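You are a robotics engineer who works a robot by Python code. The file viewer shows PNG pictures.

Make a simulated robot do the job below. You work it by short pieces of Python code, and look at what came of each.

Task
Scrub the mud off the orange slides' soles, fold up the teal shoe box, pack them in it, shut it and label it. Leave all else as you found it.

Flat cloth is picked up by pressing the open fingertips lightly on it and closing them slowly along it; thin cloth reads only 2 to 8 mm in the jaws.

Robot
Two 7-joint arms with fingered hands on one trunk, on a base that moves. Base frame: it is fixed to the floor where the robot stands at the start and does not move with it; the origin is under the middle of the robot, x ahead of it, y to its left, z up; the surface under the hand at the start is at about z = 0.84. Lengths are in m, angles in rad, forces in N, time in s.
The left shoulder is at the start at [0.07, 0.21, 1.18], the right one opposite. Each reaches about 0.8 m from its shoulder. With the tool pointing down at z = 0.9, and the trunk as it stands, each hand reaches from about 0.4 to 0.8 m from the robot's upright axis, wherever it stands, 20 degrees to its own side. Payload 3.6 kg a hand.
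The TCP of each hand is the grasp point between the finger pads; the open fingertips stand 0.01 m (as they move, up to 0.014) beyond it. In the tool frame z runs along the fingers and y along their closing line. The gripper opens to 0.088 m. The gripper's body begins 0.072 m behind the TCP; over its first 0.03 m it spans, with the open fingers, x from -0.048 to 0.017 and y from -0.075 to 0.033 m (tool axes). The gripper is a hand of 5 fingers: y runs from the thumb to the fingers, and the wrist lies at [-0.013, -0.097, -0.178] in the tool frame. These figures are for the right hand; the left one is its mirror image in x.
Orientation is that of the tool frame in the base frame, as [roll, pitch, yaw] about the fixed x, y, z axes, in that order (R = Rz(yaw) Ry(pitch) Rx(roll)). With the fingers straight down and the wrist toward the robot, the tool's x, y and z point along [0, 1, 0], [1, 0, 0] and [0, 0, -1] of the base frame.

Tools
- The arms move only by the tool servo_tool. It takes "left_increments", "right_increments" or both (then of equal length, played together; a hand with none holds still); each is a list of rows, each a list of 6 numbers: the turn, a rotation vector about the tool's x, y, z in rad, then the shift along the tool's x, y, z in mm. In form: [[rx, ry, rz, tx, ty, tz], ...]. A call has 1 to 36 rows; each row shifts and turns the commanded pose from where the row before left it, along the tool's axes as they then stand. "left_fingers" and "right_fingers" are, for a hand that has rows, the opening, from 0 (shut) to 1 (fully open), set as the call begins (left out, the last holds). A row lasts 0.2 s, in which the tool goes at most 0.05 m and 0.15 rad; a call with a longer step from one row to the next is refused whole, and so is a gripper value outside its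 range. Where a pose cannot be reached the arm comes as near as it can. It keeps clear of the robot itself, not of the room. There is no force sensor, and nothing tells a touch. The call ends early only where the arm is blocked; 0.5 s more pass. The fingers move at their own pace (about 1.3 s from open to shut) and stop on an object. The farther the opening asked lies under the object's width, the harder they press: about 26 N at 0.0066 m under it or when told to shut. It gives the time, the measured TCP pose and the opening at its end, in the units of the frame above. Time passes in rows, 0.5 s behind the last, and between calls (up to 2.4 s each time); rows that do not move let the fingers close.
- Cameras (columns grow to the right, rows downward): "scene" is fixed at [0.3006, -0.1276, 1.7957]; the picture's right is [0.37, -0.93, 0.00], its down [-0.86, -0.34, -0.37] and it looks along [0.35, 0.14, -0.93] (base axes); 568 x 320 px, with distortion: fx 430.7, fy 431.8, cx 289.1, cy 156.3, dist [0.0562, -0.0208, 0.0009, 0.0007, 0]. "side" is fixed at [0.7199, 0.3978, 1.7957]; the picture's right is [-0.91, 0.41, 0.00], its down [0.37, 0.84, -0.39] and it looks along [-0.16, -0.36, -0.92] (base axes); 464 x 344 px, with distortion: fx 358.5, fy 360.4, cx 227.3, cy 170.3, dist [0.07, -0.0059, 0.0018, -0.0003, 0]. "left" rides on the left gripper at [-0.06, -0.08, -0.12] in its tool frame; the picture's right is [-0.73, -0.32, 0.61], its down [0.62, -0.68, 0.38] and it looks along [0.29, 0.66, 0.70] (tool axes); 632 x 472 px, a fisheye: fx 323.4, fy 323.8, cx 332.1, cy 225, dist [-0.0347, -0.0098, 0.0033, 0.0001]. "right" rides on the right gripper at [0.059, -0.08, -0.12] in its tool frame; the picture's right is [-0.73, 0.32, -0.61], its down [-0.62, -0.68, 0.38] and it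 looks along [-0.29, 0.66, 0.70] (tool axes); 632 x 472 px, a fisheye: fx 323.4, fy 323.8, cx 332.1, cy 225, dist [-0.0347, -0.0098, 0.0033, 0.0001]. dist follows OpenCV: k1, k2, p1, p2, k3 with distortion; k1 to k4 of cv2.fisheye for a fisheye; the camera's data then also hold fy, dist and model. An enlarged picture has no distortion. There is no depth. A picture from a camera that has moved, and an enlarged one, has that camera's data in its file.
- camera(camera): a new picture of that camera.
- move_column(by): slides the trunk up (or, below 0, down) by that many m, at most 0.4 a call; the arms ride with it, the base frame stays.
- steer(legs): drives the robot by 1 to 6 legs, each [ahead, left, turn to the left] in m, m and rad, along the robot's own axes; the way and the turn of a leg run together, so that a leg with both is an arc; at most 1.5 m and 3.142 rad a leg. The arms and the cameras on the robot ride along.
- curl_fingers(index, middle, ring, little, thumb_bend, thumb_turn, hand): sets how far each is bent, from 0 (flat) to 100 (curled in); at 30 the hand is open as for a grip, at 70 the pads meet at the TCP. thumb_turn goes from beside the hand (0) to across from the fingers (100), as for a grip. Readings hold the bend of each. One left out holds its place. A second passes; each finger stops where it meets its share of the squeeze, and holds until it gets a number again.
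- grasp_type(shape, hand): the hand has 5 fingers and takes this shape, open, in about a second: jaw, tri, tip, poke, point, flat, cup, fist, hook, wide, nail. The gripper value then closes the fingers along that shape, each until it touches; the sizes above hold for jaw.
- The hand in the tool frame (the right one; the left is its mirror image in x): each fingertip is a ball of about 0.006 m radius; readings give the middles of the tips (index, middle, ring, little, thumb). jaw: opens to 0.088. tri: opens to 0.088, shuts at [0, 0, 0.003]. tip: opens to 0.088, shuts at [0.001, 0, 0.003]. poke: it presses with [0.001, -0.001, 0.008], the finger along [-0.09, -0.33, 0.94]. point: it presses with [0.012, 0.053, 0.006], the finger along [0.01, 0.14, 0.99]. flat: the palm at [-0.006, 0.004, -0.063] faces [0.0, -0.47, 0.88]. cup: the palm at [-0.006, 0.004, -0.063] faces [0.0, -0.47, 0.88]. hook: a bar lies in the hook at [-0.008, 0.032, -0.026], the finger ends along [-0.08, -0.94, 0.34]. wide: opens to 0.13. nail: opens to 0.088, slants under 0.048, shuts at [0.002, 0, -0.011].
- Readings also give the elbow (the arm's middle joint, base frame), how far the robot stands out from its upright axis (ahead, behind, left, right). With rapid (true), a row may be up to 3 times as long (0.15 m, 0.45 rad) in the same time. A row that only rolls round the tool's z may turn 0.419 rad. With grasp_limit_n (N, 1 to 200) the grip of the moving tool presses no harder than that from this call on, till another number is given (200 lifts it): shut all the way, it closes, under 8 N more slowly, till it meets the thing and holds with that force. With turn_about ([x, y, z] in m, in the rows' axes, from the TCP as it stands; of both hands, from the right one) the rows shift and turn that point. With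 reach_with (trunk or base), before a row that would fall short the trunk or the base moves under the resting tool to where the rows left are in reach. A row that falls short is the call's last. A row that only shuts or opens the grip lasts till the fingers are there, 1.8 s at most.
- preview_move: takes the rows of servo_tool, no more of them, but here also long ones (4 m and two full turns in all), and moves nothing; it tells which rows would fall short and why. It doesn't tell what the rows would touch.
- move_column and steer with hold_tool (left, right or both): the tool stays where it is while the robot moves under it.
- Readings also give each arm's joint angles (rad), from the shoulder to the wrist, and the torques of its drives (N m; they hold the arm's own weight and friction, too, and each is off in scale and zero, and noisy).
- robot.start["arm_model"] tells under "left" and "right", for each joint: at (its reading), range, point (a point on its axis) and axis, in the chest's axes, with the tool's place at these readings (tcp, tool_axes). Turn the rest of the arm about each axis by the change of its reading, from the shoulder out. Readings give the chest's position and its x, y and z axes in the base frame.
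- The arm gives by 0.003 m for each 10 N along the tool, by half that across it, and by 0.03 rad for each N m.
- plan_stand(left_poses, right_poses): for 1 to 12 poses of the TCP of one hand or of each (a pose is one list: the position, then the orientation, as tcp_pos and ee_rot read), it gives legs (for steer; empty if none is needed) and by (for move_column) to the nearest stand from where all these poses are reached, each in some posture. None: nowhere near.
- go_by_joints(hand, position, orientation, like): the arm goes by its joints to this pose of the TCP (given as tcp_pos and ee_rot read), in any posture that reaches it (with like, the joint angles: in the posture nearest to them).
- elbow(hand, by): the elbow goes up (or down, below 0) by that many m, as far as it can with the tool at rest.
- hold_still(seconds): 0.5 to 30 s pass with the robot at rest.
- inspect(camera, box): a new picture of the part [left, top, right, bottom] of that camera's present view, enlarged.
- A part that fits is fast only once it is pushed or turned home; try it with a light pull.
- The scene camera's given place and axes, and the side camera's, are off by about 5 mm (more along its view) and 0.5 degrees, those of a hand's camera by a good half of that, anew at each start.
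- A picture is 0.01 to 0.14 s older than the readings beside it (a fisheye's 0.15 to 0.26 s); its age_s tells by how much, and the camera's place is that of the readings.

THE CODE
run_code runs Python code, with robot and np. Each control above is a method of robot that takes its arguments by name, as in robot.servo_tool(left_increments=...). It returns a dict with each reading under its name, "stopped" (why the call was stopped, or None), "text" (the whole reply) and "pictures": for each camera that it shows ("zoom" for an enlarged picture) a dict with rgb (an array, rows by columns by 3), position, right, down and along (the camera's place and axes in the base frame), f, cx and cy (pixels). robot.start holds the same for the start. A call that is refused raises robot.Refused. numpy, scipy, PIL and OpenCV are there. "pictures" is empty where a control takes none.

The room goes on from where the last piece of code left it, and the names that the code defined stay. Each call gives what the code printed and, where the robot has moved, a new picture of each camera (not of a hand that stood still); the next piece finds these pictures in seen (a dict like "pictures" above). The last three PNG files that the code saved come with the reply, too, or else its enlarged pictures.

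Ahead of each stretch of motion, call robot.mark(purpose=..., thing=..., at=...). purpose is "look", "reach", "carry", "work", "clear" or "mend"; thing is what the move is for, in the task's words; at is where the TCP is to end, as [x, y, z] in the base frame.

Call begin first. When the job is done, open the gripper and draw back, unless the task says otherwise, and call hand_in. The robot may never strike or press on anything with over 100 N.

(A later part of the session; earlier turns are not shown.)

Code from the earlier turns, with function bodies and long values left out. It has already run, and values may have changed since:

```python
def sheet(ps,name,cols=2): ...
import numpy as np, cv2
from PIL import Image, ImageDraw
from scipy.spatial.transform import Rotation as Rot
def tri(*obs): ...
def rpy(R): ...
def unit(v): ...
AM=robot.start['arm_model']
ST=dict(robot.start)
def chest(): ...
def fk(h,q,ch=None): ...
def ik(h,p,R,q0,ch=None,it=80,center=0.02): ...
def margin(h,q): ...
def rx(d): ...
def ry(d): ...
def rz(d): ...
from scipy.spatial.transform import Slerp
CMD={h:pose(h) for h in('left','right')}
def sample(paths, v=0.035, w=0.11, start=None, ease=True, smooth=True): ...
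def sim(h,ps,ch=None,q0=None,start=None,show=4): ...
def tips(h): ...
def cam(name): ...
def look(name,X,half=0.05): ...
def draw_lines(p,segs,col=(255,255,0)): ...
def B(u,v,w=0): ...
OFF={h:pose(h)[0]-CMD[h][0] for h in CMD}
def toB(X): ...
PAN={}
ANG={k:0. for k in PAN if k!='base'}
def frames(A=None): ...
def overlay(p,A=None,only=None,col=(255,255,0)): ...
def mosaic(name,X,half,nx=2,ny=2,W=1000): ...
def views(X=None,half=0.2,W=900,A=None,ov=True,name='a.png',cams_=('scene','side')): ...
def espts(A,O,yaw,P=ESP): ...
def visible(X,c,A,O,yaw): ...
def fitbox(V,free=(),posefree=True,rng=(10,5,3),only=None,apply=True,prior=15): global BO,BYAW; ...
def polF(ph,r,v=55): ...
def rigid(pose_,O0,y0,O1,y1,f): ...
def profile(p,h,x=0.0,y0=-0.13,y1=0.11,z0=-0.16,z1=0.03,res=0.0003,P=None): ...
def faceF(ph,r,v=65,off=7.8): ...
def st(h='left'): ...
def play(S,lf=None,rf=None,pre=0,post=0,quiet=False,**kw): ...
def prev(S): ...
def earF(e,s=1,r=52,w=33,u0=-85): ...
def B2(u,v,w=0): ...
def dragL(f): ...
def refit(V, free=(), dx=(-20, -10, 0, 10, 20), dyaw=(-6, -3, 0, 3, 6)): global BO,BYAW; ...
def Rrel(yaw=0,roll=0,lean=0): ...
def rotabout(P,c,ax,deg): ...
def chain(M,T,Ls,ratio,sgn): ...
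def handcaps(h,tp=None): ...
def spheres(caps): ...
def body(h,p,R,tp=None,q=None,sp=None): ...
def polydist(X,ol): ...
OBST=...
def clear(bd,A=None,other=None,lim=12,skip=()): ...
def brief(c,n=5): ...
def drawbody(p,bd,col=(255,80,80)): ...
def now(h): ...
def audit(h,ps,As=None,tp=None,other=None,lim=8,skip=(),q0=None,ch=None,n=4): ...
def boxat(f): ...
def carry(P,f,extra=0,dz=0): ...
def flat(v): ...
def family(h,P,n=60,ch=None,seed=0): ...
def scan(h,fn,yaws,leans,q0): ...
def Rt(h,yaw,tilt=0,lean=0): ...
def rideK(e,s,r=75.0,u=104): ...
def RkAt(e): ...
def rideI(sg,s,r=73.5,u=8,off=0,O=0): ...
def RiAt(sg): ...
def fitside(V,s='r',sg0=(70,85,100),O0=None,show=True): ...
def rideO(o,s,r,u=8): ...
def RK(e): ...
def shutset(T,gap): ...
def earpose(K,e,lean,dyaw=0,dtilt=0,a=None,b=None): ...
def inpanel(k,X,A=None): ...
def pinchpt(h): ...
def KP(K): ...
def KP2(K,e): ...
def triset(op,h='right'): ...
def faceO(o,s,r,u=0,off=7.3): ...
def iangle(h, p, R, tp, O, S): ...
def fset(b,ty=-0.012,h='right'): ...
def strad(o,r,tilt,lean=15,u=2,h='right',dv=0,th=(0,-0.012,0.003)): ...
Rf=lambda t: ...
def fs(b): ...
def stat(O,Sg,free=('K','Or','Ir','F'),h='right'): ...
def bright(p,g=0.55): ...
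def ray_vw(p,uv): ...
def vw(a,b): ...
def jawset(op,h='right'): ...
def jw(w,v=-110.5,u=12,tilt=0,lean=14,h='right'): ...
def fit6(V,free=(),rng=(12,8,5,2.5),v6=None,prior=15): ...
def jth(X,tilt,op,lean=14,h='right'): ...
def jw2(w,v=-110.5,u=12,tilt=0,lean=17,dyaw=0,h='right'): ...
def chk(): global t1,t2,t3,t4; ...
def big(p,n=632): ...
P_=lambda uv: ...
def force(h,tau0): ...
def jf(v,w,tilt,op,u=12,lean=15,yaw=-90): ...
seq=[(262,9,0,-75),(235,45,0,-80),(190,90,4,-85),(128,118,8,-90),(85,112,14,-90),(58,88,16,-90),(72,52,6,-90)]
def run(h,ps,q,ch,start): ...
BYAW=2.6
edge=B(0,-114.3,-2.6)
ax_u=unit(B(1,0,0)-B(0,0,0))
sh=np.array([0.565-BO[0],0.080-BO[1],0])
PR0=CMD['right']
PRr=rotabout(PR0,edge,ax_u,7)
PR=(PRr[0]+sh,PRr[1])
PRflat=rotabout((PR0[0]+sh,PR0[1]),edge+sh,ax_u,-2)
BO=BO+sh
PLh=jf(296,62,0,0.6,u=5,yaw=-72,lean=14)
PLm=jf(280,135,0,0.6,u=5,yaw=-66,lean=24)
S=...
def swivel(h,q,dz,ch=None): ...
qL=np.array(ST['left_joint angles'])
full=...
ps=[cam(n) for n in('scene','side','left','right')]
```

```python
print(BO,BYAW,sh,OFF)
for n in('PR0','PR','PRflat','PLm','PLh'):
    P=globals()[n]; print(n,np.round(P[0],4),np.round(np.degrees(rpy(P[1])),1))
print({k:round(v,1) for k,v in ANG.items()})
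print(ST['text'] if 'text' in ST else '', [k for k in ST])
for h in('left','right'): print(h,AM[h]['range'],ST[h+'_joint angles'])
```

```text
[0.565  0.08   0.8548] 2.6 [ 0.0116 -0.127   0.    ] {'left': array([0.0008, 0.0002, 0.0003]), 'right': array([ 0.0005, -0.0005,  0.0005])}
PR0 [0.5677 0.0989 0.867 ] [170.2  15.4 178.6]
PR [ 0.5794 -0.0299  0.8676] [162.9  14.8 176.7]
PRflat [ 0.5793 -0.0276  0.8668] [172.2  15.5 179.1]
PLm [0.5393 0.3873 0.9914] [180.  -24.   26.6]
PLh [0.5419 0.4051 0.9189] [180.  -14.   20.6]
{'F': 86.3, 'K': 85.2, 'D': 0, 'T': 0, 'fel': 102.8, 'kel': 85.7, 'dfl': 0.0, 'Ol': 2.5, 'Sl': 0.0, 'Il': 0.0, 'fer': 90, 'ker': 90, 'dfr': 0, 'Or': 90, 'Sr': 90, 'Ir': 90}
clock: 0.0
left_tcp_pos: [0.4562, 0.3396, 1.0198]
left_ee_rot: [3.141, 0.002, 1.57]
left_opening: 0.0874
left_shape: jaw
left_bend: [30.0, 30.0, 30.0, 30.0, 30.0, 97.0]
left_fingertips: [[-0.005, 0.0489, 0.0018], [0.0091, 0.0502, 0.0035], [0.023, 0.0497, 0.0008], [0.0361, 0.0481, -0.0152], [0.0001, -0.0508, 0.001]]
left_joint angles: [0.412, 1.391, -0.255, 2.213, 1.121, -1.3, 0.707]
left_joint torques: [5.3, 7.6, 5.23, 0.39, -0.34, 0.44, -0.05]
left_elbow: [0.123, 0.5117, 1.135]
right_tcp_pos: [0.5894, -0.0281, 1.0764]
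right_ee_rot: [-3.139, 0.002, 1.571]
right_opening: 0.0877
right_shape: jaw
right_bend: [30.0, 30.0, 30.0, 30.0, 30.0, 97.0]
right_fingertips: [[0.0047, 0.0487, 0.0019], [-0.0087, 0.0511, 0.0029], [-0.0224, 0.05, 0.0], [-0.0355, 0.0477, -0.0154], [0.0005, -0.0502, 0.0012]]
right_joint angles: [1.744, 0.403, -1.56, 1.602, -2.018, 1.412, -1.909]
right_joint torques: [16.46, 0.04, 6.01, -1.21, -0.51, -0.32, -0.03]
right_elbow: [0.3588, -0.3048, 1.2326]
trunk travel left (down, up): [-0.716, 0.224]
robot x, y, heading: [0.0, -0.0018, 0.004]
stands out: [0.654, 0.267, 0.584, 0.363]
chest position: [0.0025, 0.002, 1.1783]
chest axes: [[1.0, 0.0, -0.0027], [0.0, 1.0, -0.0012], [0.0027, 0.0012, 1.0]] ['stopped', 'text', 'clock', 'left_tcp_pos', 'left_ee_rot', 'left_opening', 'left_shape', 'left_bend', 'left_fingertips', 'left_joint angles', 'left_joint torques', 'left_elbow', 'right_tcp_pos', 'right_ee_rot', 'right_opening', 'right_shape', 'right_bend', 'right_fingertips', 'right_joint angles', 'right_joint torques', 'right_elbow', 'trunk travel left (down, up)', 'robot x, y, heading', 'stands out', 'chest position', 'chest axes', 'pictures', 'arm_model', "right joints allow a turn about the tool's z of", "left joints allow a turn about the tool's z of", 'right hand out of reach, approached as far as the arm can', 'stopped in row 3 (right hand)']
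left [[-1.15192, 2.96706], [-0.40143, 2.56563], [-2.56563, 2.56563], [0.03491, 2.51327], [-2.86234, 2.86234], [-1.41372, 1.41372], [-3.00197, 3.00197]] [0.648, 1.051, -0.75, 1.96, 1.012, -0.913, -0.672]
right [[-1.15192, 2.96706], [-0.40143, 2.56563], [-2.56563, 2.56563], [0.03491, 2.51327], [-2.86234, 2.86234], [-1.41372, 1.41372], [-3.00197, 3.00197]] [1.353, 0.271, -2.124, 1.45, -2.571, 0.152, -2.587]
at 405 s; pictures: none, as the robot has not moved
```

```python
def gapdetail(pts):
    out={}
    for n,p,r in(('elbow',pts[3],0.072),('p4',pts[4],0.06),('wrist',pts[5],0.06),('mid',(pts[4]+pts[5])/2,0.055)):
        out[n]=round(float(0.555+0.04*(p[0]-0.2)-p[1]-r),3)
    return out
sweep=[jf(280,10,0,0.6,yaw=-72,lean=14),jf(262,9,0,0.6,yaw=-75),jf(235,45,0,0.6,yaw=-80),jf(190,90,4,0.6,yaw=-85),jf(128,118,8,0.6),jf(85,112,14,0.6),jf(58,88,16,0.6),jf(72,52,6,0.6),jw2(25,110.5,12,11,17,0,'left'),jw2(-12,110.5,12,11,17,0,'left')]
cp,cR=chest()
for dy in(0,-0.06,-0.1):
    ch=(cp+[0,dy,0],cR); q=np.array(ST['left_joint angles']); st=(CMD['left'][0]+[0,dy,0],CMD['left'][1])
    print('dy',dy)
    for P in [PLm,PLh]+sweep:
        o,Q=run('left',[P],q,ch,st); q=Q[-1]; st=P
        print(np.round(P[0],3),o,np.round(q,2),np.round(fk('left',q,ch)[2][3],2),np.round(fk('left',q,ch)[2][5],2),gapdetail(fk('left',q,ch)[2]))
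```

```text
dy 0
[0.539 0.387 0.991] [0.54  0.002 0.   ] [ 0.56  1.24 -0.7   1.68  1.69 -0.84 -1.26] [0.15 0.47 1.19] [0.44 0.45 1.16] {'elbow': 0.015, 'p4': 0.019, 'wrist': 0.058, 'mid': 0.043}
[0.542 0.405 0.919] [ 0.339 -0.005  0.   ] [ 0.64  1.03 -0.75  1.28  1.8  -1.08 -1.56] [0.19 0.44 1.15] [0.48 0.49 1.09] {'elbow': 0.042, 'p4': 0.025, 'wrist': 0.021, 'mid': 0.028}
[0.55  0.389 0.867] [0.373 0.003 0.   ] [ 0.61  0.92 -0.78  1.16  1.77 -1.01 -1.64] [0.21 0.42 1.13] [0.49 0.47 1.04] {'elbow': 0.061, 'p4': 0.044, 'wrist': 0.037, 'mid': 0.045}
[0.552 0.372 0.866] [0.409 0.026 0.   ] [ 0.61  0.91 -0.79  1.2   1.76 -1.01 -1.65] [0.21 0.42 1.12] [0.49 0.45 1.04] {'elbow': 0.063, 'p4': 0.05, 'wrist': 0.052, 'mid': 0.056}
[0.556 0.346 0.902] [0.347 0.032 0.   ] [ 0.67  0.94 -0.82  1.32  1.75 -1.07 -1.59] [0.21 0.43 1.13] [0.5  0.43 1.08] {'elbow': 0.058, 'p4': 0.053, 'wrist': 0.074, 'mid': 0.068}
[0.561 0.302 0.945] [0.291 0.037 0.   ] [ 0.72  0.94 -0.83  1.43  1.79 -1.12 -1.53] [0.22 0.43 1.14] [0.51 0.41 1.11] {'elbow': 0.057, 'p4': 0.062, 'wrist': 0.102, 'mid': 0.087}
[0.566 0.24  0.97 ] [0.279 0.045 0.   ] [ 0.78  0.88 -0.87  1.5   1.82 -1.14 -1.47] [0.24 0.42 1.14] [0.53 0.36 1.13] {'elbow': 0.067, 'p4': 0.084, 'wrist': 0.149, 'mid': 0.122}
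[0.568 0.197 0.961] [0.317 0.056 0.   ] [ 0.74  0.82 -0.87  1.51  1.86 -1.06 -1.47] [0.25 0.41 1.13] [0.53 0.33 1.11] {'elbow': 0.079, 'p4': 0.103, 'wrist': 0.176, 'mid': 0.144}
[0.569 0.17  0.936] [0.383 0.069 0.   ] [ 0.7   0.76 -0.89  1.48  1.85 -1.   -1.5 ] [0.25 0.39 1.11] [0.53 0.31 1.08] {'elbow': 0.094, 'p4': 0.12, 'wrist': 0.199, 'mid': 0.164}
[0.569 0.185 0.905] [0.422 0.076 0.   ] [ 0.75  0.76 -0.99  1.48  1.69 -0.98 -1.43] [0.26 0.39 1.11] [0.53 0.3  1.07] {'elbow': 0.094, 'p4': 0.124, 'wrist': 0.211, 'mid': 0.172}
[0.571 0.191 0.88 ] [0.465 0.085 0.   ] [ 0.67  0.73 -0.94  1.36  1.81 -0.95 -1.63] [0.25 0.38 1.1 ] [0.53 0.32 1.03] {'elbow': 0.101, 'p4': 0.122, 'wrist': 0.191, 'mid': 0.162}
[0.571 0.191 0.842] [0.472 0.085 0.   ] [ 0.64  0.67 -0.93  1.24  1.82 -0.94 -1.74] [0.25 0.37 1.08] [0.53 0.32 0.99] {'elbow': 0.117, 'p4': 0.133, 'wrist': 0.191, 'mid': 0.167}
dy -0.06
[0.539 0.387 0.991] [0.485 0.033 0.   ] [ 0.57  1.23 -0.66  1.47  1.84 -0.93 -1.5 ] [0.15 0.41 1.19] [0.44 0.45 1.16] {'elbow': 0.076, 'p4': 0.059, 'wrist': 0.058, 'mid': 0.063}
[0.542 0.405 0.919] [ 0.211 -0.005  0.   ] [ 0.73  0.99 -0.75  1.    1.86 -1.2  -1.78] [0.21 0.38 1.15] [0.48 0.48 1.09] {'elbow': 0.107, 'p4': 0.07, 'wrist': 0.021, 'mid': 0.051}
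[0.55  0.389 0.867] [0.245 0.003 0.   ] [ 0.71  0.88 -0.78  0.87  1.85 -1.14 -1.87] [0.23 0.36 1.13] [0.49 0.47 1.04] {'elbow': 0.127, 'p4': 0.09, 'wrist': 0.037, 'mid': 0.068}
[0.552 0.372 0.866] [0.288 0.026 0.   ] [ 0.7   0.88 -0.79  0.93  1.85 -1.13 -1.87] [0.23 0.36 1.13] [0.49 0.45 1.04] {'elbow': 0.127, 'p4': 0.094, 'wrist': 0.052, 'mid': 0.078}
[0.556 0.346 0.902] [0.248 0.036 0.   ] [ 0.73  0.93 -0.82  1.09  1.84 -1.17 -1.79] [0.22 0.37 1.14] [0.5  0.43 1.08] {'elbow': 0.117, 'p4': 0.094, 'wrist': 0.074, 'mid': 0.089}
[0.561 0.302 0.945] [0.203 0.06  0.   ] [ 0.78  0.96 -0.84  1.23  1.9  -1.21 -1.72] [0.22 0.37 1.15] [0.51 0.41 1.11] {'elbow': 0.112, 'p4': 0.099, 'wrist': 0.102, 'mid': 0.105}
[0.566 0.24  0.97 ] [0.204 0.087 0.   ] [ 0.82  0.94 -0.89  1.35  1.94 -1.21 -1.64] [0.24 0.37 1.16] [0.53 0.36 1.13] {'elbow': 0.116, 'p4': 0.117, 'wrist': 0.149, 'mid': 0.138}
[0.568 0.197 0.961] [0.242 0.104 0.   ] [ 0.78  0.89 -0.89  1.38  2.   -1.14 -1.64] [0.24 0.36 1.14] [0.53 0.33 1.11] {'elbow': 0.126, 'p4': 0.132, 'wrist': 0.176, 'mid': 0.159}
[0.569 0.17  0.936] [0.306 0.115 0.   ] [ 0.74  0.83 -0.9   1.36  2.   -1.08 -1.67] [0.24 0.35 1.13] [0.53 0.31 1.08] {'elbow': 0.138, 'p4': 0.148, 'wrist': 0.199, 'mid': 0.178}
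[0.569 0.185 0.905] [0.355 0.121 0.   ] [ 0.77  0.83 -0.99  1.37  1.84 -1.04 -1.61] [0.25 0.35 1.13] [0.53 0.3  1.07] {'elbow': 0.138, 'p4': 0.152, 'wrist': 0.211, 'mid': 0.186}
[0.571 0.191 0.88 ] [0.382 0.122 0.   ] [ 0.7   0.79 -0.94  1.23  1.95 -1.03 -1.8 ] [0.24 0.34 1.11] [0.53 0.32 1.03] {'elbow': 0.148, 'p4': 0.153, 'wrist': 0.191, 'mid': 0.177}
[0.571 0.191 0.842] [0.382 0.085 0.   ] [ 0.67  0.72 -0.93  1.1   1.95 -1.03 -1.91] [0.25 0.32 1.1 ] [0.53 0.32 0.99] {'elbow': 0.165, 'p4': 0.164, 'wrist': 0.191, 'mid': 0.183}
dy -0.1
[0.539 0.387 0.991] [0.392 0.033 0.   ] [ 0.61  1.2  -0.63  1.3   1.89 -1.02 -1.64] [0.16 0.36 1.19] [0.44 0.45 1.16] {'elbow': 0.118, 'p4': 0.088, 'wrist': 0.058, 'mid': 0.078}
[0.542 0.405 0.919] [ 0.111 -0.005  0.   ] [ 0.86  0.93 -0.8   0.72  1.88 -1.3  -1.95] [0.24 0.33 1.16] [0.48 0.49 1.09] {'elbow': 0.156, 'p4': 0.105, 'wrist': 0.021, 'mid': 0.068}
[0.55  0.389 0.867] [0.145 0.003 0.   ] [ 0.87  0.8  -0.84  0.51  1.9  -1.25 -2.08] [0.27 0.3  1.14] [0.49 0.47 1.04] {'elbow': 0.182, 'p4': 0.129, 'wrist': 0.037, 'mid': 0.088}
[0.552 0.372 0.866] [0.192 0.026 0.   ] [ 0.82  0.83 -0.85  0.64  1.91 -1.22 -2.06] [0.26 0.31 1.14] [0.49 0.45 1.04] {'elbow': 0.177, 'p4': 0.13, 'wrist': 0.052, 'mid': 0.096}
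[0.556 0.346 0.902] [0.177 0.036 0.   ] [ 0.83  0.91 -0.89  0.87  1.91 -1.24 -1.95] [0.24 0.32 1.15] [0.5  0.43 1.08] {'elbow': 0.161, 'p4': 0.124, 'wrist': 0.074, 'mid': 0.104}
[0.561 0.302 0.945] [0.146 0.061 0.   ] [ 0.87  0.97 -0.93  1.06  1.99 -1.27 -1.86] [0.23 0.33 1.17] [0.51 0.41 1.11] {'elbow': 0.151, 'p4': 0.125, 'wrist': 0.102, 'mid': 0.119}
[0.566 0.24  0.97 ] [0.155 0.098 0.   ] [ 0.9   0.96 -0.98  1.22  2.04 -1.25 -1.77] [0.24 0.33 1.17] [0.53 0.36 1.13] {'elbow': 0.151, 'p4': 0.14, 'wrist': 0.149, 'mid': 0.149}
[0.568 0.197 0.961] [0.196 0.126 0.   ] [ 0.85  0.93 -0.97  1.26  2.11 -1.19 -1.76] [0.24 0.33 1.16] [0.53 0.33 1.11] {'elbow': 0.158, 'p4': 0.154, 'wrist': 0.176, 'mid': 0.17}
[0.569 0.17  0.936] [0.258 0.14  0.   ] [ 0.8   0.88 -0.97  1.25  2.12 -1.13 -1.79] [0.24 0.32 1.14] [0.53 0.31 1.08] {'elbow': 0.169, 'p4': 0.168, 'wrist': 0.199, 'mid': 0.188}
[0.569 0.185 0.905] [0.314 0.15  0.   ] [ 0.83  0.88 -1.05  1.26  1.95 -1.07 -1.74] [0.25 0.32 1.14] [0.53 0.3  1.07] {'elbow': 0.17, 'p4': 0.173, 'wrist': 0.211, 'mid': 0.197}
[0.571 0.191 0.88 ] [0.326 0.122 0.   ] [ 0.76  0.82 -0.99  1.11  2.06 -1.09 -1.93] [0.25 0.3  1.12] [0.53 0.32 1.03] {'elbow': 0.181, 'p4': 0.175, 'wrist': 0.191, 'mid': 0.188}
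[0.571 0.191 0.842] [0.316 0.085 0.   ] [ 0.73  0.74 -0.97  0.97  2.05 -1.1  -2.03] [0.26 0.29 1.11] [0.53 0.32 0.99] {'elbow': 0.2, 'p4': 0.187, 'wrist': 0.191, 'mid': 0.194}
at 405 s; pictures: none, as the robot has not moved
```

```python
BOreal=BO-sh
PLm=(np.array([0.545,0.372,0.985]),PLm[1])
mid=((PR0[0]+PR[0])/2,Slerp([0,1],Rot.from_matrix([PR0[1],PR[1]]))(0.6).as_matrix())
S=sample({'left':[PLm,PLh],'right':[mid,PR]},v=0.022,w=0.10)
def relbox(X,Pr):
    # map world points into the frame where the box lies flat at BO
    return ((X-Pr[0])@Pr[1])@PRflat[1].T+PRflat[0]
q=np.array(ST['left_joint angles']); sp=spheres(handcaps('left',jawset(0.7,'left')))
for Pl,Pr in zip(S['left'],S['right']):
    q,ep,er=ik('left',*Pl,q,it=14); N,P,Rr=body('left',*Pl,q=q,sp=sp)
    c=clear((N,relbox(P,Pr),Rr),lim=25,skip=('leftwall','mat'))
    print(np.round(Pl[0],3),np.round(Pr[0],3),min(gapdetail(fk('left',q)[2]).values()),brief(c,3))
prev(S)
```

```text
[0.571 0.301 1.017] [0.568 0.092 0.867] 0.032 
[0.561 0.323 1.012] [0.57  0.079 0.867] 0.024 
[0.554 0.342 1.004] [0.571 0.065 0.867] 0.02 
[0.548 0.359 0.995] [0.572 0.05  0.867] 0.018 
[0.545 0.373 0.984] [0.574 0.034 0.867] 0.019 
[0.544 0.384 0.971] [0.575 0.017 0.867] 0.023 
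[0.542 0.394 0.952] [ 0.577 -0.002  0.867] 0.022 
[0.542 0.402 0.93 ] [ 0.579 -0.021  0.868] 0.023 index3/Il:9.9 middle3/Il:15.4 index2/Il:15.8
[0.542 0.405 0.919] [ 0.579 -0.03   0.868] 0.021 index2/Il:14.9 index3/Il:15.4 middle2/Il:18.7
9 rows; every row is in reach
at 405 s; pictures: scene, side
```

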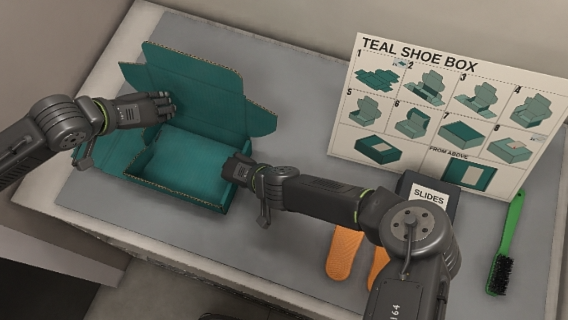

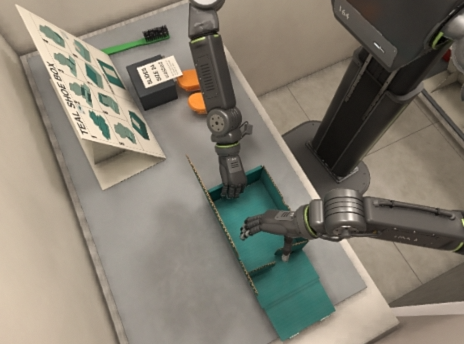

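```python
PRu=(PR[0]+[0,0,0.0015],PR[1]); mid=(mid[0]+[0,0,0.002],mid[1])
SR=sample({'right':[mid,PRu]},v=0.018,w=0.08)['right']; SL=sample({'left':[PLm,PLh]},v=0.017,w=0.08)['left']
n=max(len(SR),len(SL)); print(len(SR),len(SL))
S={'left':SL+[SL[-1]]*(n-len(SL)),'right':SR+[SR[-1]]*(n-len(SR))}
if prev(S):
    robot.mark(purpose='work',thing='teal shoe box: shift and tip it to get under its left wing',at=[float(a) for a in PRu[0]])
    play(S,lf=0.6)
V=[mosaic(c,B(20,90,40),0.24,W=800) for c in('scene','side')]
v6=None
sheet([overlay(p) for p in V],'a.png')
```

```text
9 11
11 rows; every row is in reach
left tcp [0.5438 0.4025 0.9191] off mm [ 1.9 -2.6  0.2] rot [-0.002 -0.001 -0.004] open 0.0531 q [ 0.61  1.02 -0.7   1.3   1.77 -1.09 -1.55] elbow [0.1925, 0.4422, 1.145] gap -0.00
right tcp [ 0.5783 -0.0269  0.8676] off mm [-1.1  3.  -1.5] rot [-0.002 -0.    -0.001] open 0.0071 q [ 1.3   0.67 -2.1   1.6  -2.7  -0.1  -2.68] elbow [0.4411, -0.3743, 1.1959] gap 0.10
at 408 s; pictures: scene, right, left, side, a.png
```

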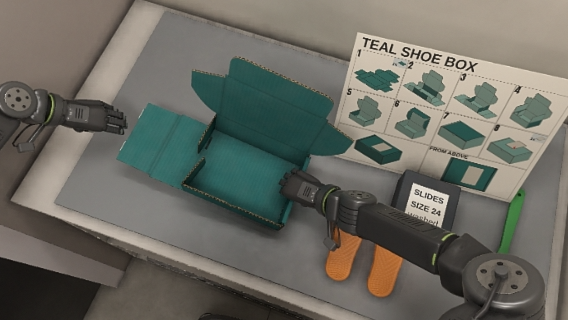

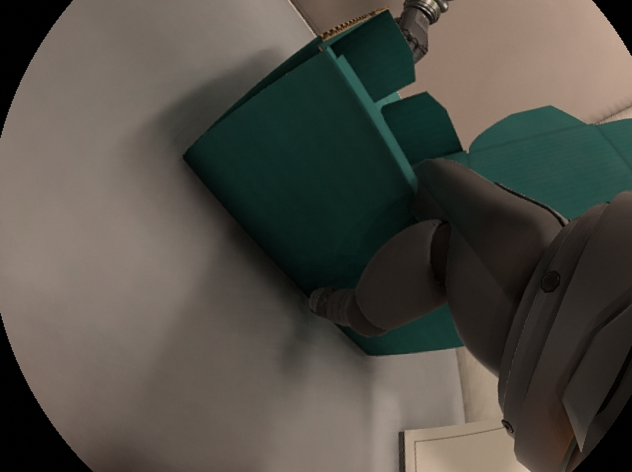

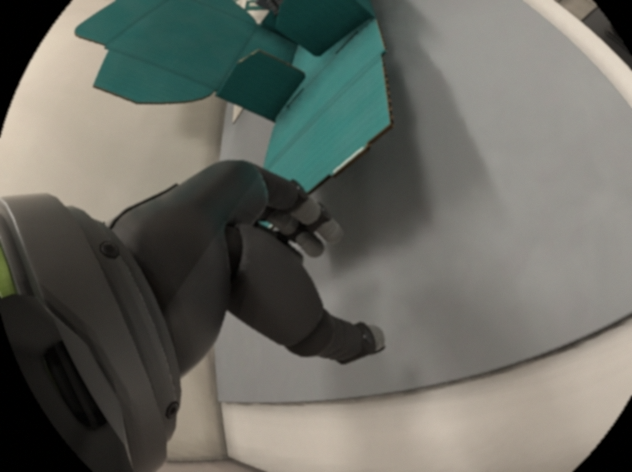

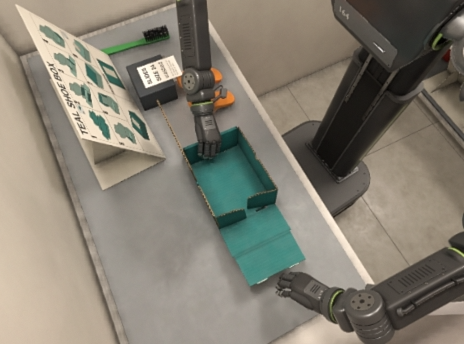

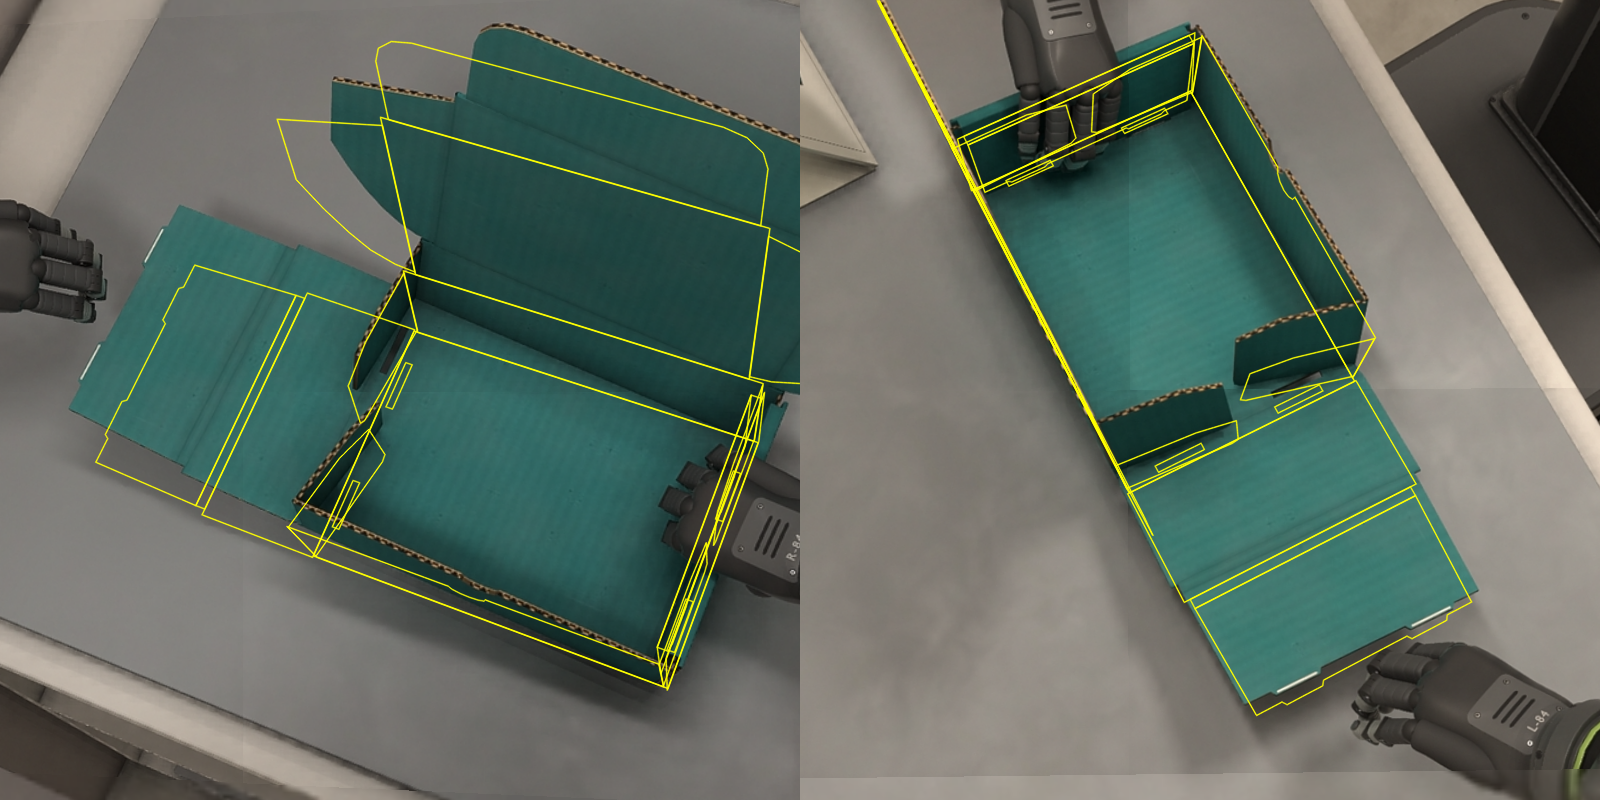

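```python
for a,b in(((180,206),(443,701)),((70,408),(678,591))):
    X,e=tri((V[0],a),(V[1],b)); print(np.round(X,4),np.round(toB(X),1),e)
print(np.round(toB(tips('left'))),np.round(toB(tips('right'))),ST['right_bend'])
```

```text
[0.6362 0.3449 0.9291] [ 83.1 261.4  74.3] [0.0003 0.0003]
[0.4907 0.3442 0.927 ] [-62.2 267.3  72.2] [0.0007 0.0007]
[[ -0. 291.  60.]
 [ 12. 296.  63.]
 [ 25. 299.  70.]
 [ 34. 302.  82.]
 [-15. 355.  61.]] [[   5. -100.   12.]
 [  18. -101.   14.]
 [  31. -101.   21.]
 [  41. -104.   34.]
 [  11. -117.    9.]] [70.0, 69.0, 68.0, 68.0, 65.0, 100.0]
at 408 s; pictures: none, as the robot has not moved
```

```python
v6,A6,segs=fit6(V,free=('Ol','fel','kel','K','F'),v6=[6,-2,-2,9,0,17])
sheet([draw_lines(p,segs,(255,255,0)) for p in V],'a.png')
```

```text
dx dy dyaw roll pitch dz [ 2.96  2.19 -1.51 10.85 -0.57 19.04] {'Ol': (2.3, '40/46'), 'fel': (103.5, '57/61'), 'kel': (86.0, '53/63'), 'K': (84.9, '0/0'), 'F': (87.1, '45/75')} inl 389/515
at 408 s; pictures: a.png
```

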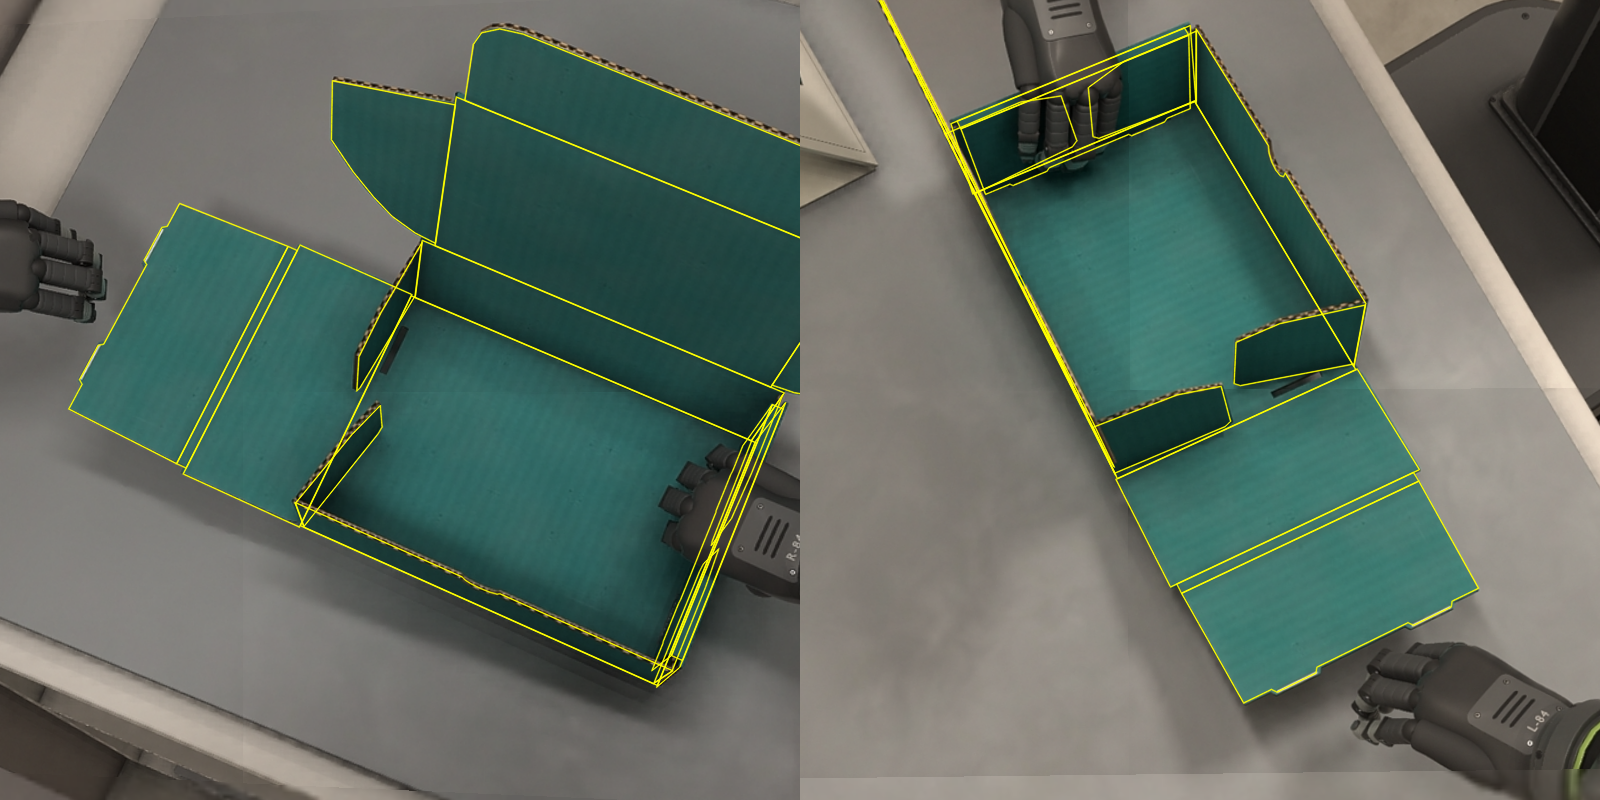

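```python
BO=BO+[0.003,0.0042,0]; BYAW=1.1; ANG.update(A6)
spL=spheres(handcaps('left',jawset(0.6,'left')))
def wingcontact(P,roll=0,share=(0,0),sp=None,Omin=2,Omax=91):
    N,X,Rr=body('left',P[0]+OFF['left'],P[1],sp=sp or spL); Xb=toB(X); Xb=(Xb-[0,-113,0])@rx(roll)+[0,-113,0]
    best=None
    for O in np.arange(Omax,Omin-1,-1.):
        T=frames({'Ol':O,'Sl':share[0]*O,'Il':share[1]*O}); dm=(99,)
        for k in('Ol','Sl','Il'):
            x=(Xb-T[k][1])@T[k][0]; d=np.hypot(polydist(x[:,:2],np.array(PAN[k][3],float)),x[:,2]+1.3)-1.3-Rr*1000; j=d.argmin()
            if d[j]<dm[0]: dm=(round(float(d[j]),1),k,str(N[j]),np.round(x[j]))
        if dm[0]<0.5: return O,dm
    return O,dm
way=[(292,30,0,-70,10.8),(282,11,0,-71,10.8),(264,11,0,-74,10.8),(252,28,0,-77,6),(235,52,0,-80,0),(212,76,2,-83,0),(186,96,4,-86,0),(157,110,6,-88,0),(128,118,8,-90,0)]
for v,w,t,yw,rl in way:
    P=jf(v,w,t,0.6,yaw=yw); print((v,w),wingcontact(P,rl),wingcontact(P,rl,(0.15,0.15)))
```

```text
(292, 30) (np.float64(2.0), (12.9, 'Il', 'index1', array([ -4., 285., -15.]))) (np.float64(2.0), (13.4, 'Il', 'index1', array([ -4., 285., -16.])))
(282, 11) (np.float64(2.0), (10.3, 'Il', 'palm', array([-20., 292.,  -6.]))) (np.float64(2.0), (10.5, 'Il', 'palm', array([-20., 292.,  -7.])))
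(264, 11) (np.float64(7.0), (0.4, 'Il', 'palm', array([ -3., 279., -11.]))) (np.float64(6.0), (0.2, 'Il', 'palm', array([ -3., 279., -10.])))
(252, 28) (np.float64(25.0), (0.1, 'Il', 'palm', array([ -3., 279., -10.]))) (np.float64(21.0), (-1.3, 'Il', 'palm', array([ -3., 279.,  -8.])))
(235, 52) (np.float64(44.0), (-1.4, 'Il', 'middle1', array([  5., 271.,  -8.]))) (np.float64(38.0), (-2.2, 'Il', 'middle1', array([  5., 271.,  -7.])))
(212, 76) (np.float64(56.0), (0.3, 'Il', 'middle1', array([  6., 270., -10.]))) (np.float64(49.0), (-0.2, 'Il', 'middle1', array([ 10., 257., -10.])))
(186, 96) (np.float64(68.0), (0.0, 'Il', 'middle1', array([  9., 261., -10.]))) (np.float64(59.0), (-1.7, 'Il', 'middle1', array([  9., 262.,  -8.])))
(157, 110) (np.float64(79.0), (-1.6, 'Il', 'middle1', array([  9., 265.,  -8.]))) (np.float64(69.0), (-1.5, 'Il', 'middle1', array([  9., 266.,  -9.])))
(128, 118) (np.float64(90.0), (-0.6, 'Il', 'middle2', array([ 15., 247.,  -8.]))) (np.float64(80.0), (-0.7, 'Il', 'index2', array([  1., 244.,  -8.])))
at 408 s; pictures: none, as the robot has not moved
```

```python
c0=B(0,-113,-2); axu=rz(BYAW)@[1,0,0]
P0=CMD['right']; rollR=lambda d:rotabout(P0,c0,axu,d)
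print([np.round(np.degrees(rpy(rollR(d)[1])),1) for d in(0,-13)],rollR(-13)[0])
way=[(291,32,0,-70,0),(280,12,0,-71,0),(265,12,0,-74,0),(252,28,0,-77,-5),(235,52,0,-80,-11),(212,76,2,-83,-13),(186,96,4,-86,-13),(157,110,6,-88,-13),(126,118,8,-90,-13)]
Lp=[jf(v,w,t,0.6,yaw=yw) for v,w,t,yw,r in way]; Rp=[rollR(r) for *_,r in way]
S=sample({'left':Lp,'right':Rp},v=0.018,w=0.08)
audit('right',[Rp[-1]],lim=20,skip=('Or','Ir','Sr','fer','ker'))
audit('left',Lp,tp=jawset(0.6,'left'),lim=15,skip=('Ol','Il','Sl'))
if prev(S):
    robot.mark(purpose='work',thing='teal shoe box: fold the left side wall up',at=[float(a) for a in Lp[-1][0]])
    play(S)
ANG.update(Ol=85,Sl=8,Il=8)
V=views(B(10,40,50),0.2,800)
```

```text
[array([162.9,  14.8, 176.7]), array([ 176.4,   15.4, -179.8])] [ 0.5793 -0.0262  0.869 ]
0 [   9. -111.   14.] e0.000 m0.23 [-2.5  0.1 -2.7] index3/base:5.8 index3/mat:7.8 middle3/base:8.2 thumb3/mat:8.4
0 [ -2. 320.  34.] e0.000 m0.36 [ 1.8 -1.1 -1.6] 
1 [ -2. 310.  14.] e0.000 m0.39 [ 1.8 -1.  -1.7] index3/mat:6.2 thumb3/mat:7 middle3/mat:9.8
2 [ -0. 295.  14.] e0.000 m0.38 [ 1.8 -1.  -1.7] index3/mat:6.2 thumb3/mat:7 middle3/mat:9.8
3 [  1. 283.  30.] e0.000 m0.36 [ 1.8 -1.1 -1.7] 
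4 [  3. 266.  54.] e0.000 m0.34 [ 1.8 -1.1 -1.6] 
5 [  5. 244.  77.] e0.000 m0.32 [ 1.9 -1.1 -1.6] 
6 [  6. 218.  96.] e0.000 m0.31 [ 1.9 -1.1 -1.6] 
7 [  7. 189. 109.] e0.000 m0.32 [ 1.9 -1.1 -1.6] 
8 [  8. 158. 116.] e0.000 m0.34 [ 2.  -1.1 -1.5] 
15 rows; every row is in reach
left tcp [0.5738 0.242  0.9703] off mm [ 0.4 -0.6 -0. ] rot [ 0.003 -0.002  0.004] open 0.0531 q [ 0.74  0.83 -0.76  1.47  1.75 -1.22 -1.48] elbow [0.2466, 0.4087, 1.1272] gap 0.06
right tcp [ 0.5804 -0.0263  0.866 ] off mm [ 1.1 -0.1 -3. ] rot [ 0.008 -0.001  0.002] open 0.0076 q [ 1.51  0.51 -2.32  1.63 -2.62  0.07 -2.58] elbow [0.4751, -0.3333, 1.241] gap 0.13
at 411 s; pictures: scene, right, left, side, a.png
```

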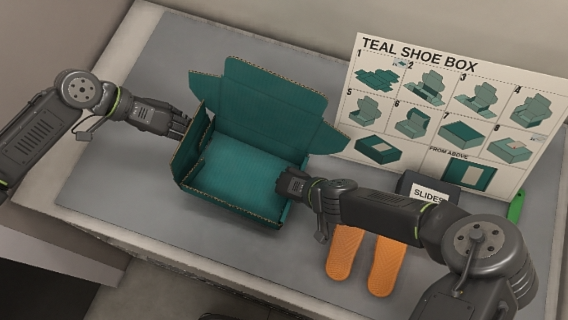

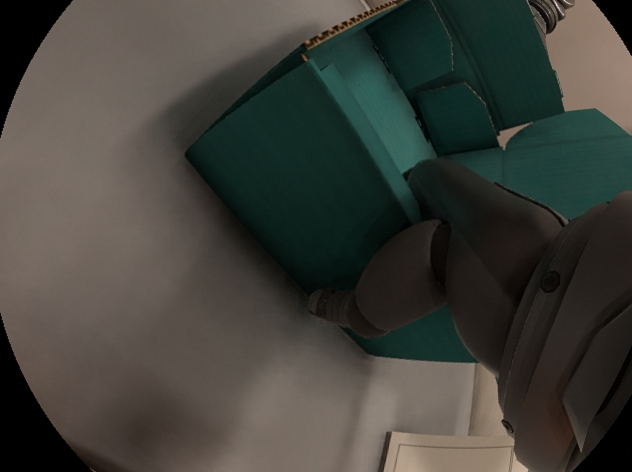

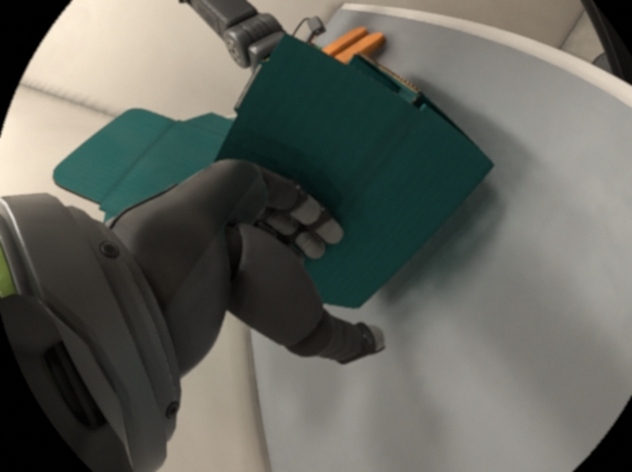

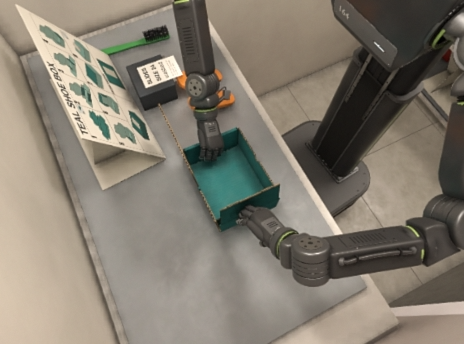

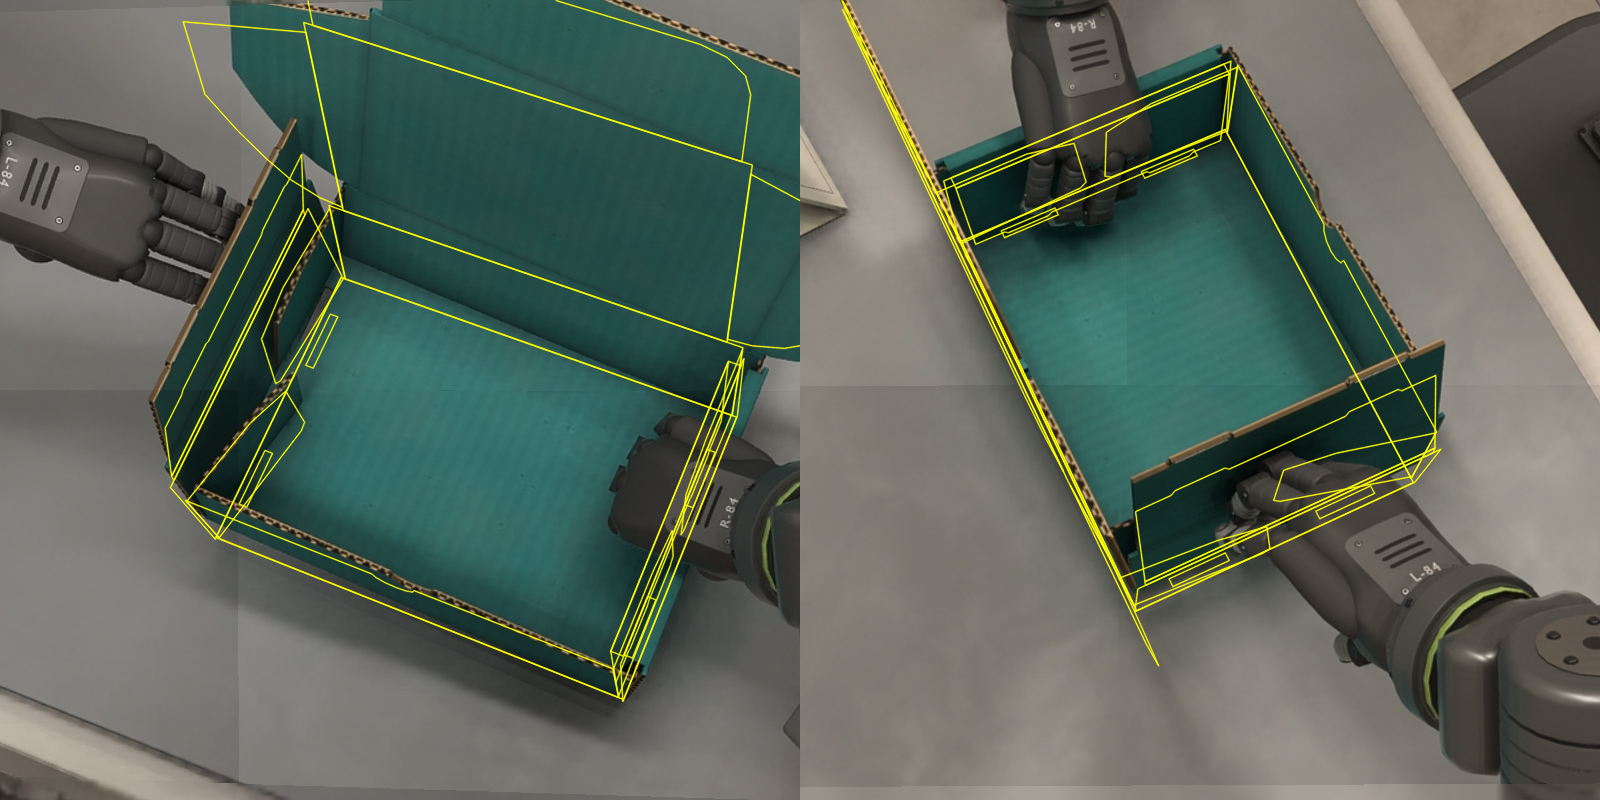

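```python
V=[mosaic(c,B(10,40,60),0.22,W=800) for c in('scene','side')]
ANG.update(Ol=70,Sl=8,Il=8)
best=None
for O0 in(65,72,80):
    ANG['Ol']=O0
    v6,A6,segs=fit6(V,free=('Ol','Sl','Il','fel','kel','K','F'),v6=[0,-2,0,9,0,16])
sheet([draw_lines(p,segs,(255,255,0)) for p in V],'a.png')
print(np.round(toB(tips('right'))),ST['right_bend'])
```

```text
dx dy dyaw roll pitch dz [-0.04 -1.02 -0.12  8.75 -0.01 16.01] {'Ol': (79.1, '24/42'), 'Sl': (11.5, '1/4'), 'Il': (-3.8, '28/39'), 'fel': (103.9, '27/30'), 'kel': (89.5, '25/34'), 'K': (85.4, '0/0'), 'F': (87.6, '33/38')} inl 260/344
dx dy dyaw roll pitch dz [ 0.47 -0.27 -0.16  8.65 -0.43 13.22] {'Ol': (80.1, '27/43'), 'Sl': (10.2, '1/4'), 'Il': (-1.4, '79/86'), 'fel': (103.7, '28/30'), 'kel': (89.4, '25/33'), 'K': (84.8, '0/0'), 'F': (86.8, '35/38')} inl 306/389
dx dy dyaw roll pitch dz [ 0.45 -0.36 -0.15  8.64 -0.43 13.29] {'Ol': (80.0, '26/43'), 'Sl': (11.0, '1/4'), 'Il': (-2.1, '78/86'), 'fel': (103.6, '28/30'), 'kel': (89.3, '25/32'), 'K': (84.8, '0/0'), 'F': (86.9, '36/38')} inl 306/388
[[   6. -105.    8.]
 [  20. -105.   11.]
 [  33. -104.   18.]
 [  42. -103.   32.]
 [  13. -122.    9.]] [71.0, 70.0, 70.0, 69.0, 65.0, 100.0]
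at 411 s; pictures: a.png
```

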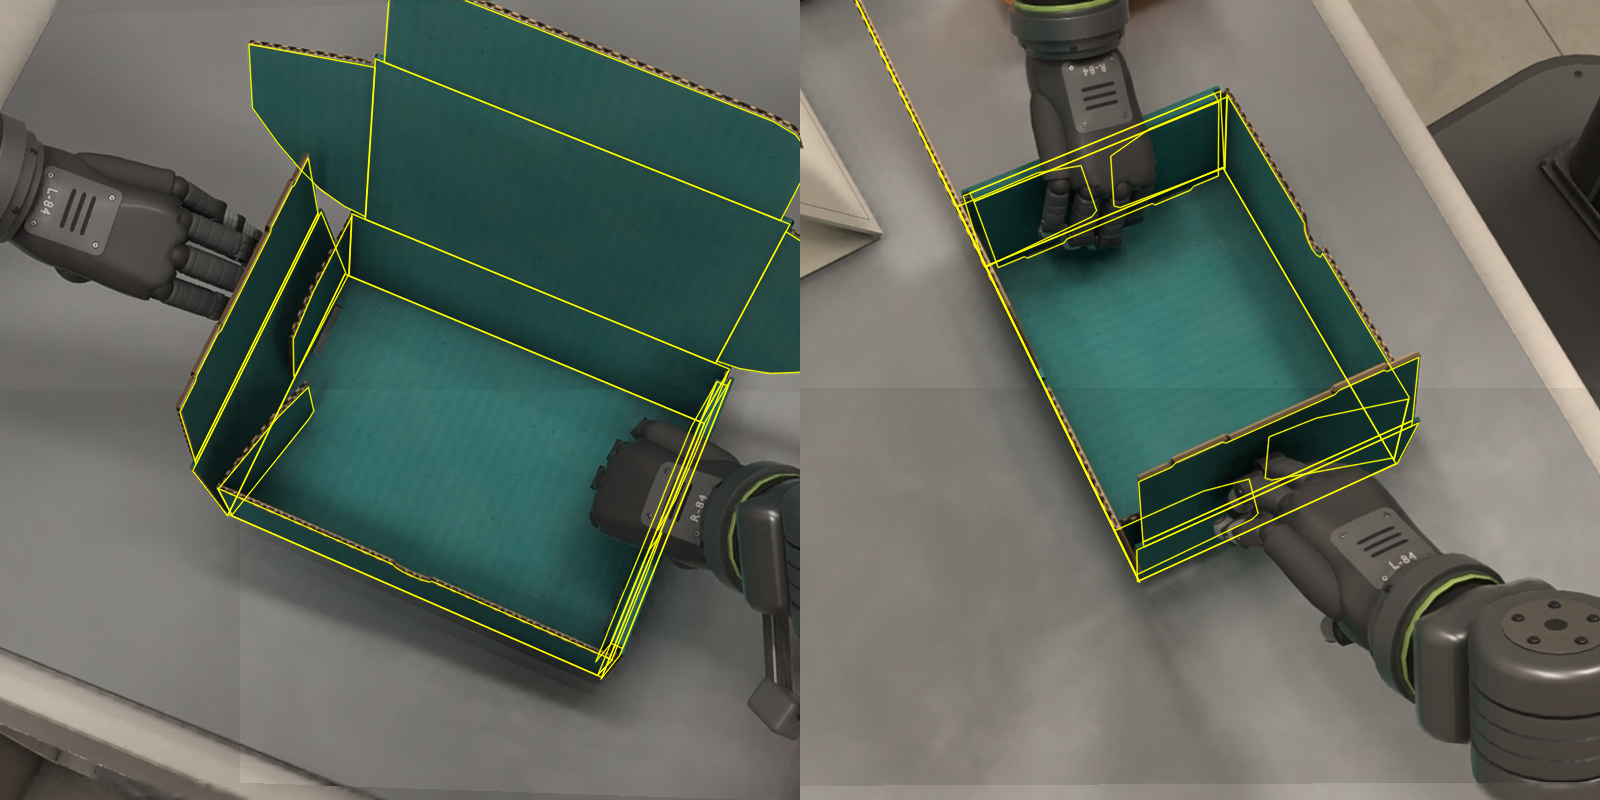

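```python
def flatten(X,v6):
    R=rz(BYAW+v6[2])@rx(v6[3])@ry(v6[4]); O=BO+np.array([v6[0],v6[1],v6[5]])/1000
    return ((X-O)@R)@rz(BYAW).T+BO
ANG.update(A6)
N,P,Rr=now('right')
for extra in(0,4,8):
    v=v6.copy(); v[3]+=extra; v[5]+=113*np.radians(extra)
    print(extra,brief(clear((N,flatten(P,v),Rr),lim=6,skip=('mat',)),12))
pr=look('right',B(12,-115,60),0.06); Image.fromarray(bright(pr)['rgb'] if isinstance(bright(pr),dict) else bright(pr)).save('a.png')
print(ST['right_joint torques'])
```

```text
0 index3/Ir:-5.6 middle3/Ir:-5.3 thumb0/Or:-4 thumb0/Sr:-3.4 ring3/Ir:-3.4 thumb3/Or:-1.7 palm/Ir:-1.1 palm/Sr:-1 thumb1/Or:-0.2 little3/Ir:-0.1 thumb1/Sr:0.6 thumb3/ker:0.9
4 thumb0/Or:-7.4 thumb0/Sr:-6.7 index3/Ir:-6.3 middle3/Ir:-5.9 thumb1/Or:-3.9 ring3/Ir:-3.5 thumb1/Sr:-2.9 thumb3/Or:-1.2 index3/ker:0.3 middle3/ker:0.4 thumb0/Ir:0.5 thumb0/fer:0.7
8 thumb0/Or:-10.7 thumb0/Sr:-9.3 middle3/Ir:-7 index3/Ir:-7 thumb1/Or:-6.7 thumb1/Sr:-6.2 ring3/Ir:-4.1 thumb0/Ir:-2.6 thumb0/fer:-0.8 index3/ker:-0.8 middle3/ker:-0.7 thumb3/Or:-0.3
[13.78, -0.65, 3.49, 0.11, 0.0, -0.02, -0.04]
at 411 s; pictures: a.png
```

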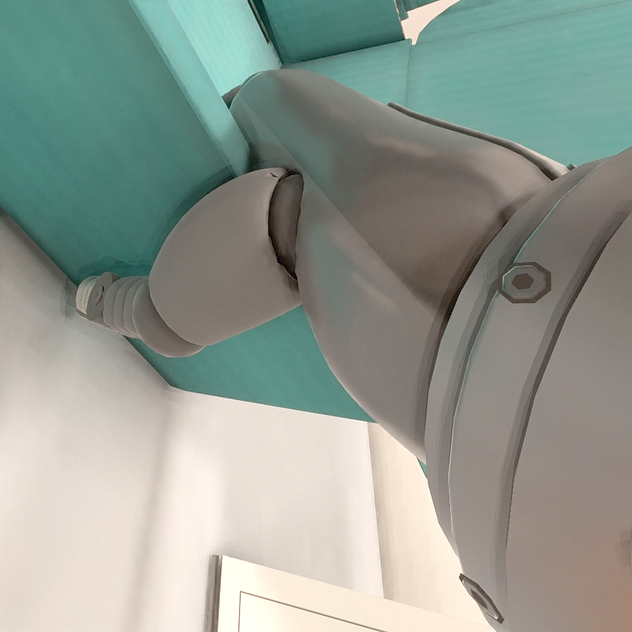

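```python
way=[(110,131,10),(92,135,12),(75,127,14),(62,110,15),(58,86,16)]
Lp=[jf(v,w,t,0.6) for v,w,t in way]
S=sample({'left':Lp},v=0.014,w=0.08)
audit('left',Lp,tp=jawset(0.6,'left'),lim=15,skip=('Ol','Il','Sl'),other=now('right'))
if prev(S):
    robot.mark(purpose='work',thing='teal shoe box: fold the left inner wall over',at=[float(a) for a in Lp[-1][0]])
    play(S)
ANG.update(Ol=88,Sl=50,Il=45)
V=views(B(10,40,50),0.2,800)
```

```text
0 [  8. 142. 127.] e0.000 m0.28 [ 1.9 -1.1 -1.5] 
1 [  8. 124. 130.] e0.000 m0.33 [ 1.9 -1.1 -1.5] 
2 [  8. 107. 121.] e0.000 m0.37 [ 1.9 -1.  -1.5] 
3 [  8.  94. 104.] e0.000 m0.40 [ 1.9 -1.  -1.5] 
4 [ 8. 90. 79.] e0.000 m0.40 [ 1.9 -1.  -1.6] thumb3/kel:0.8
9 rows; every row is in reach
left tcp [0.576  0.1735 0.9348] off mm [ 1.2 -0.5  0.9] rot [-0.002 -0.002  0.001] open 0.0554 q [ 0.66  0.7  -0.78  1.44  1.79 -1.1  -1.52] elbow [0.2525, 0.3808, 1.0922] gap 0.09
at 414 s; pictures: scene, left, side, a.png
```

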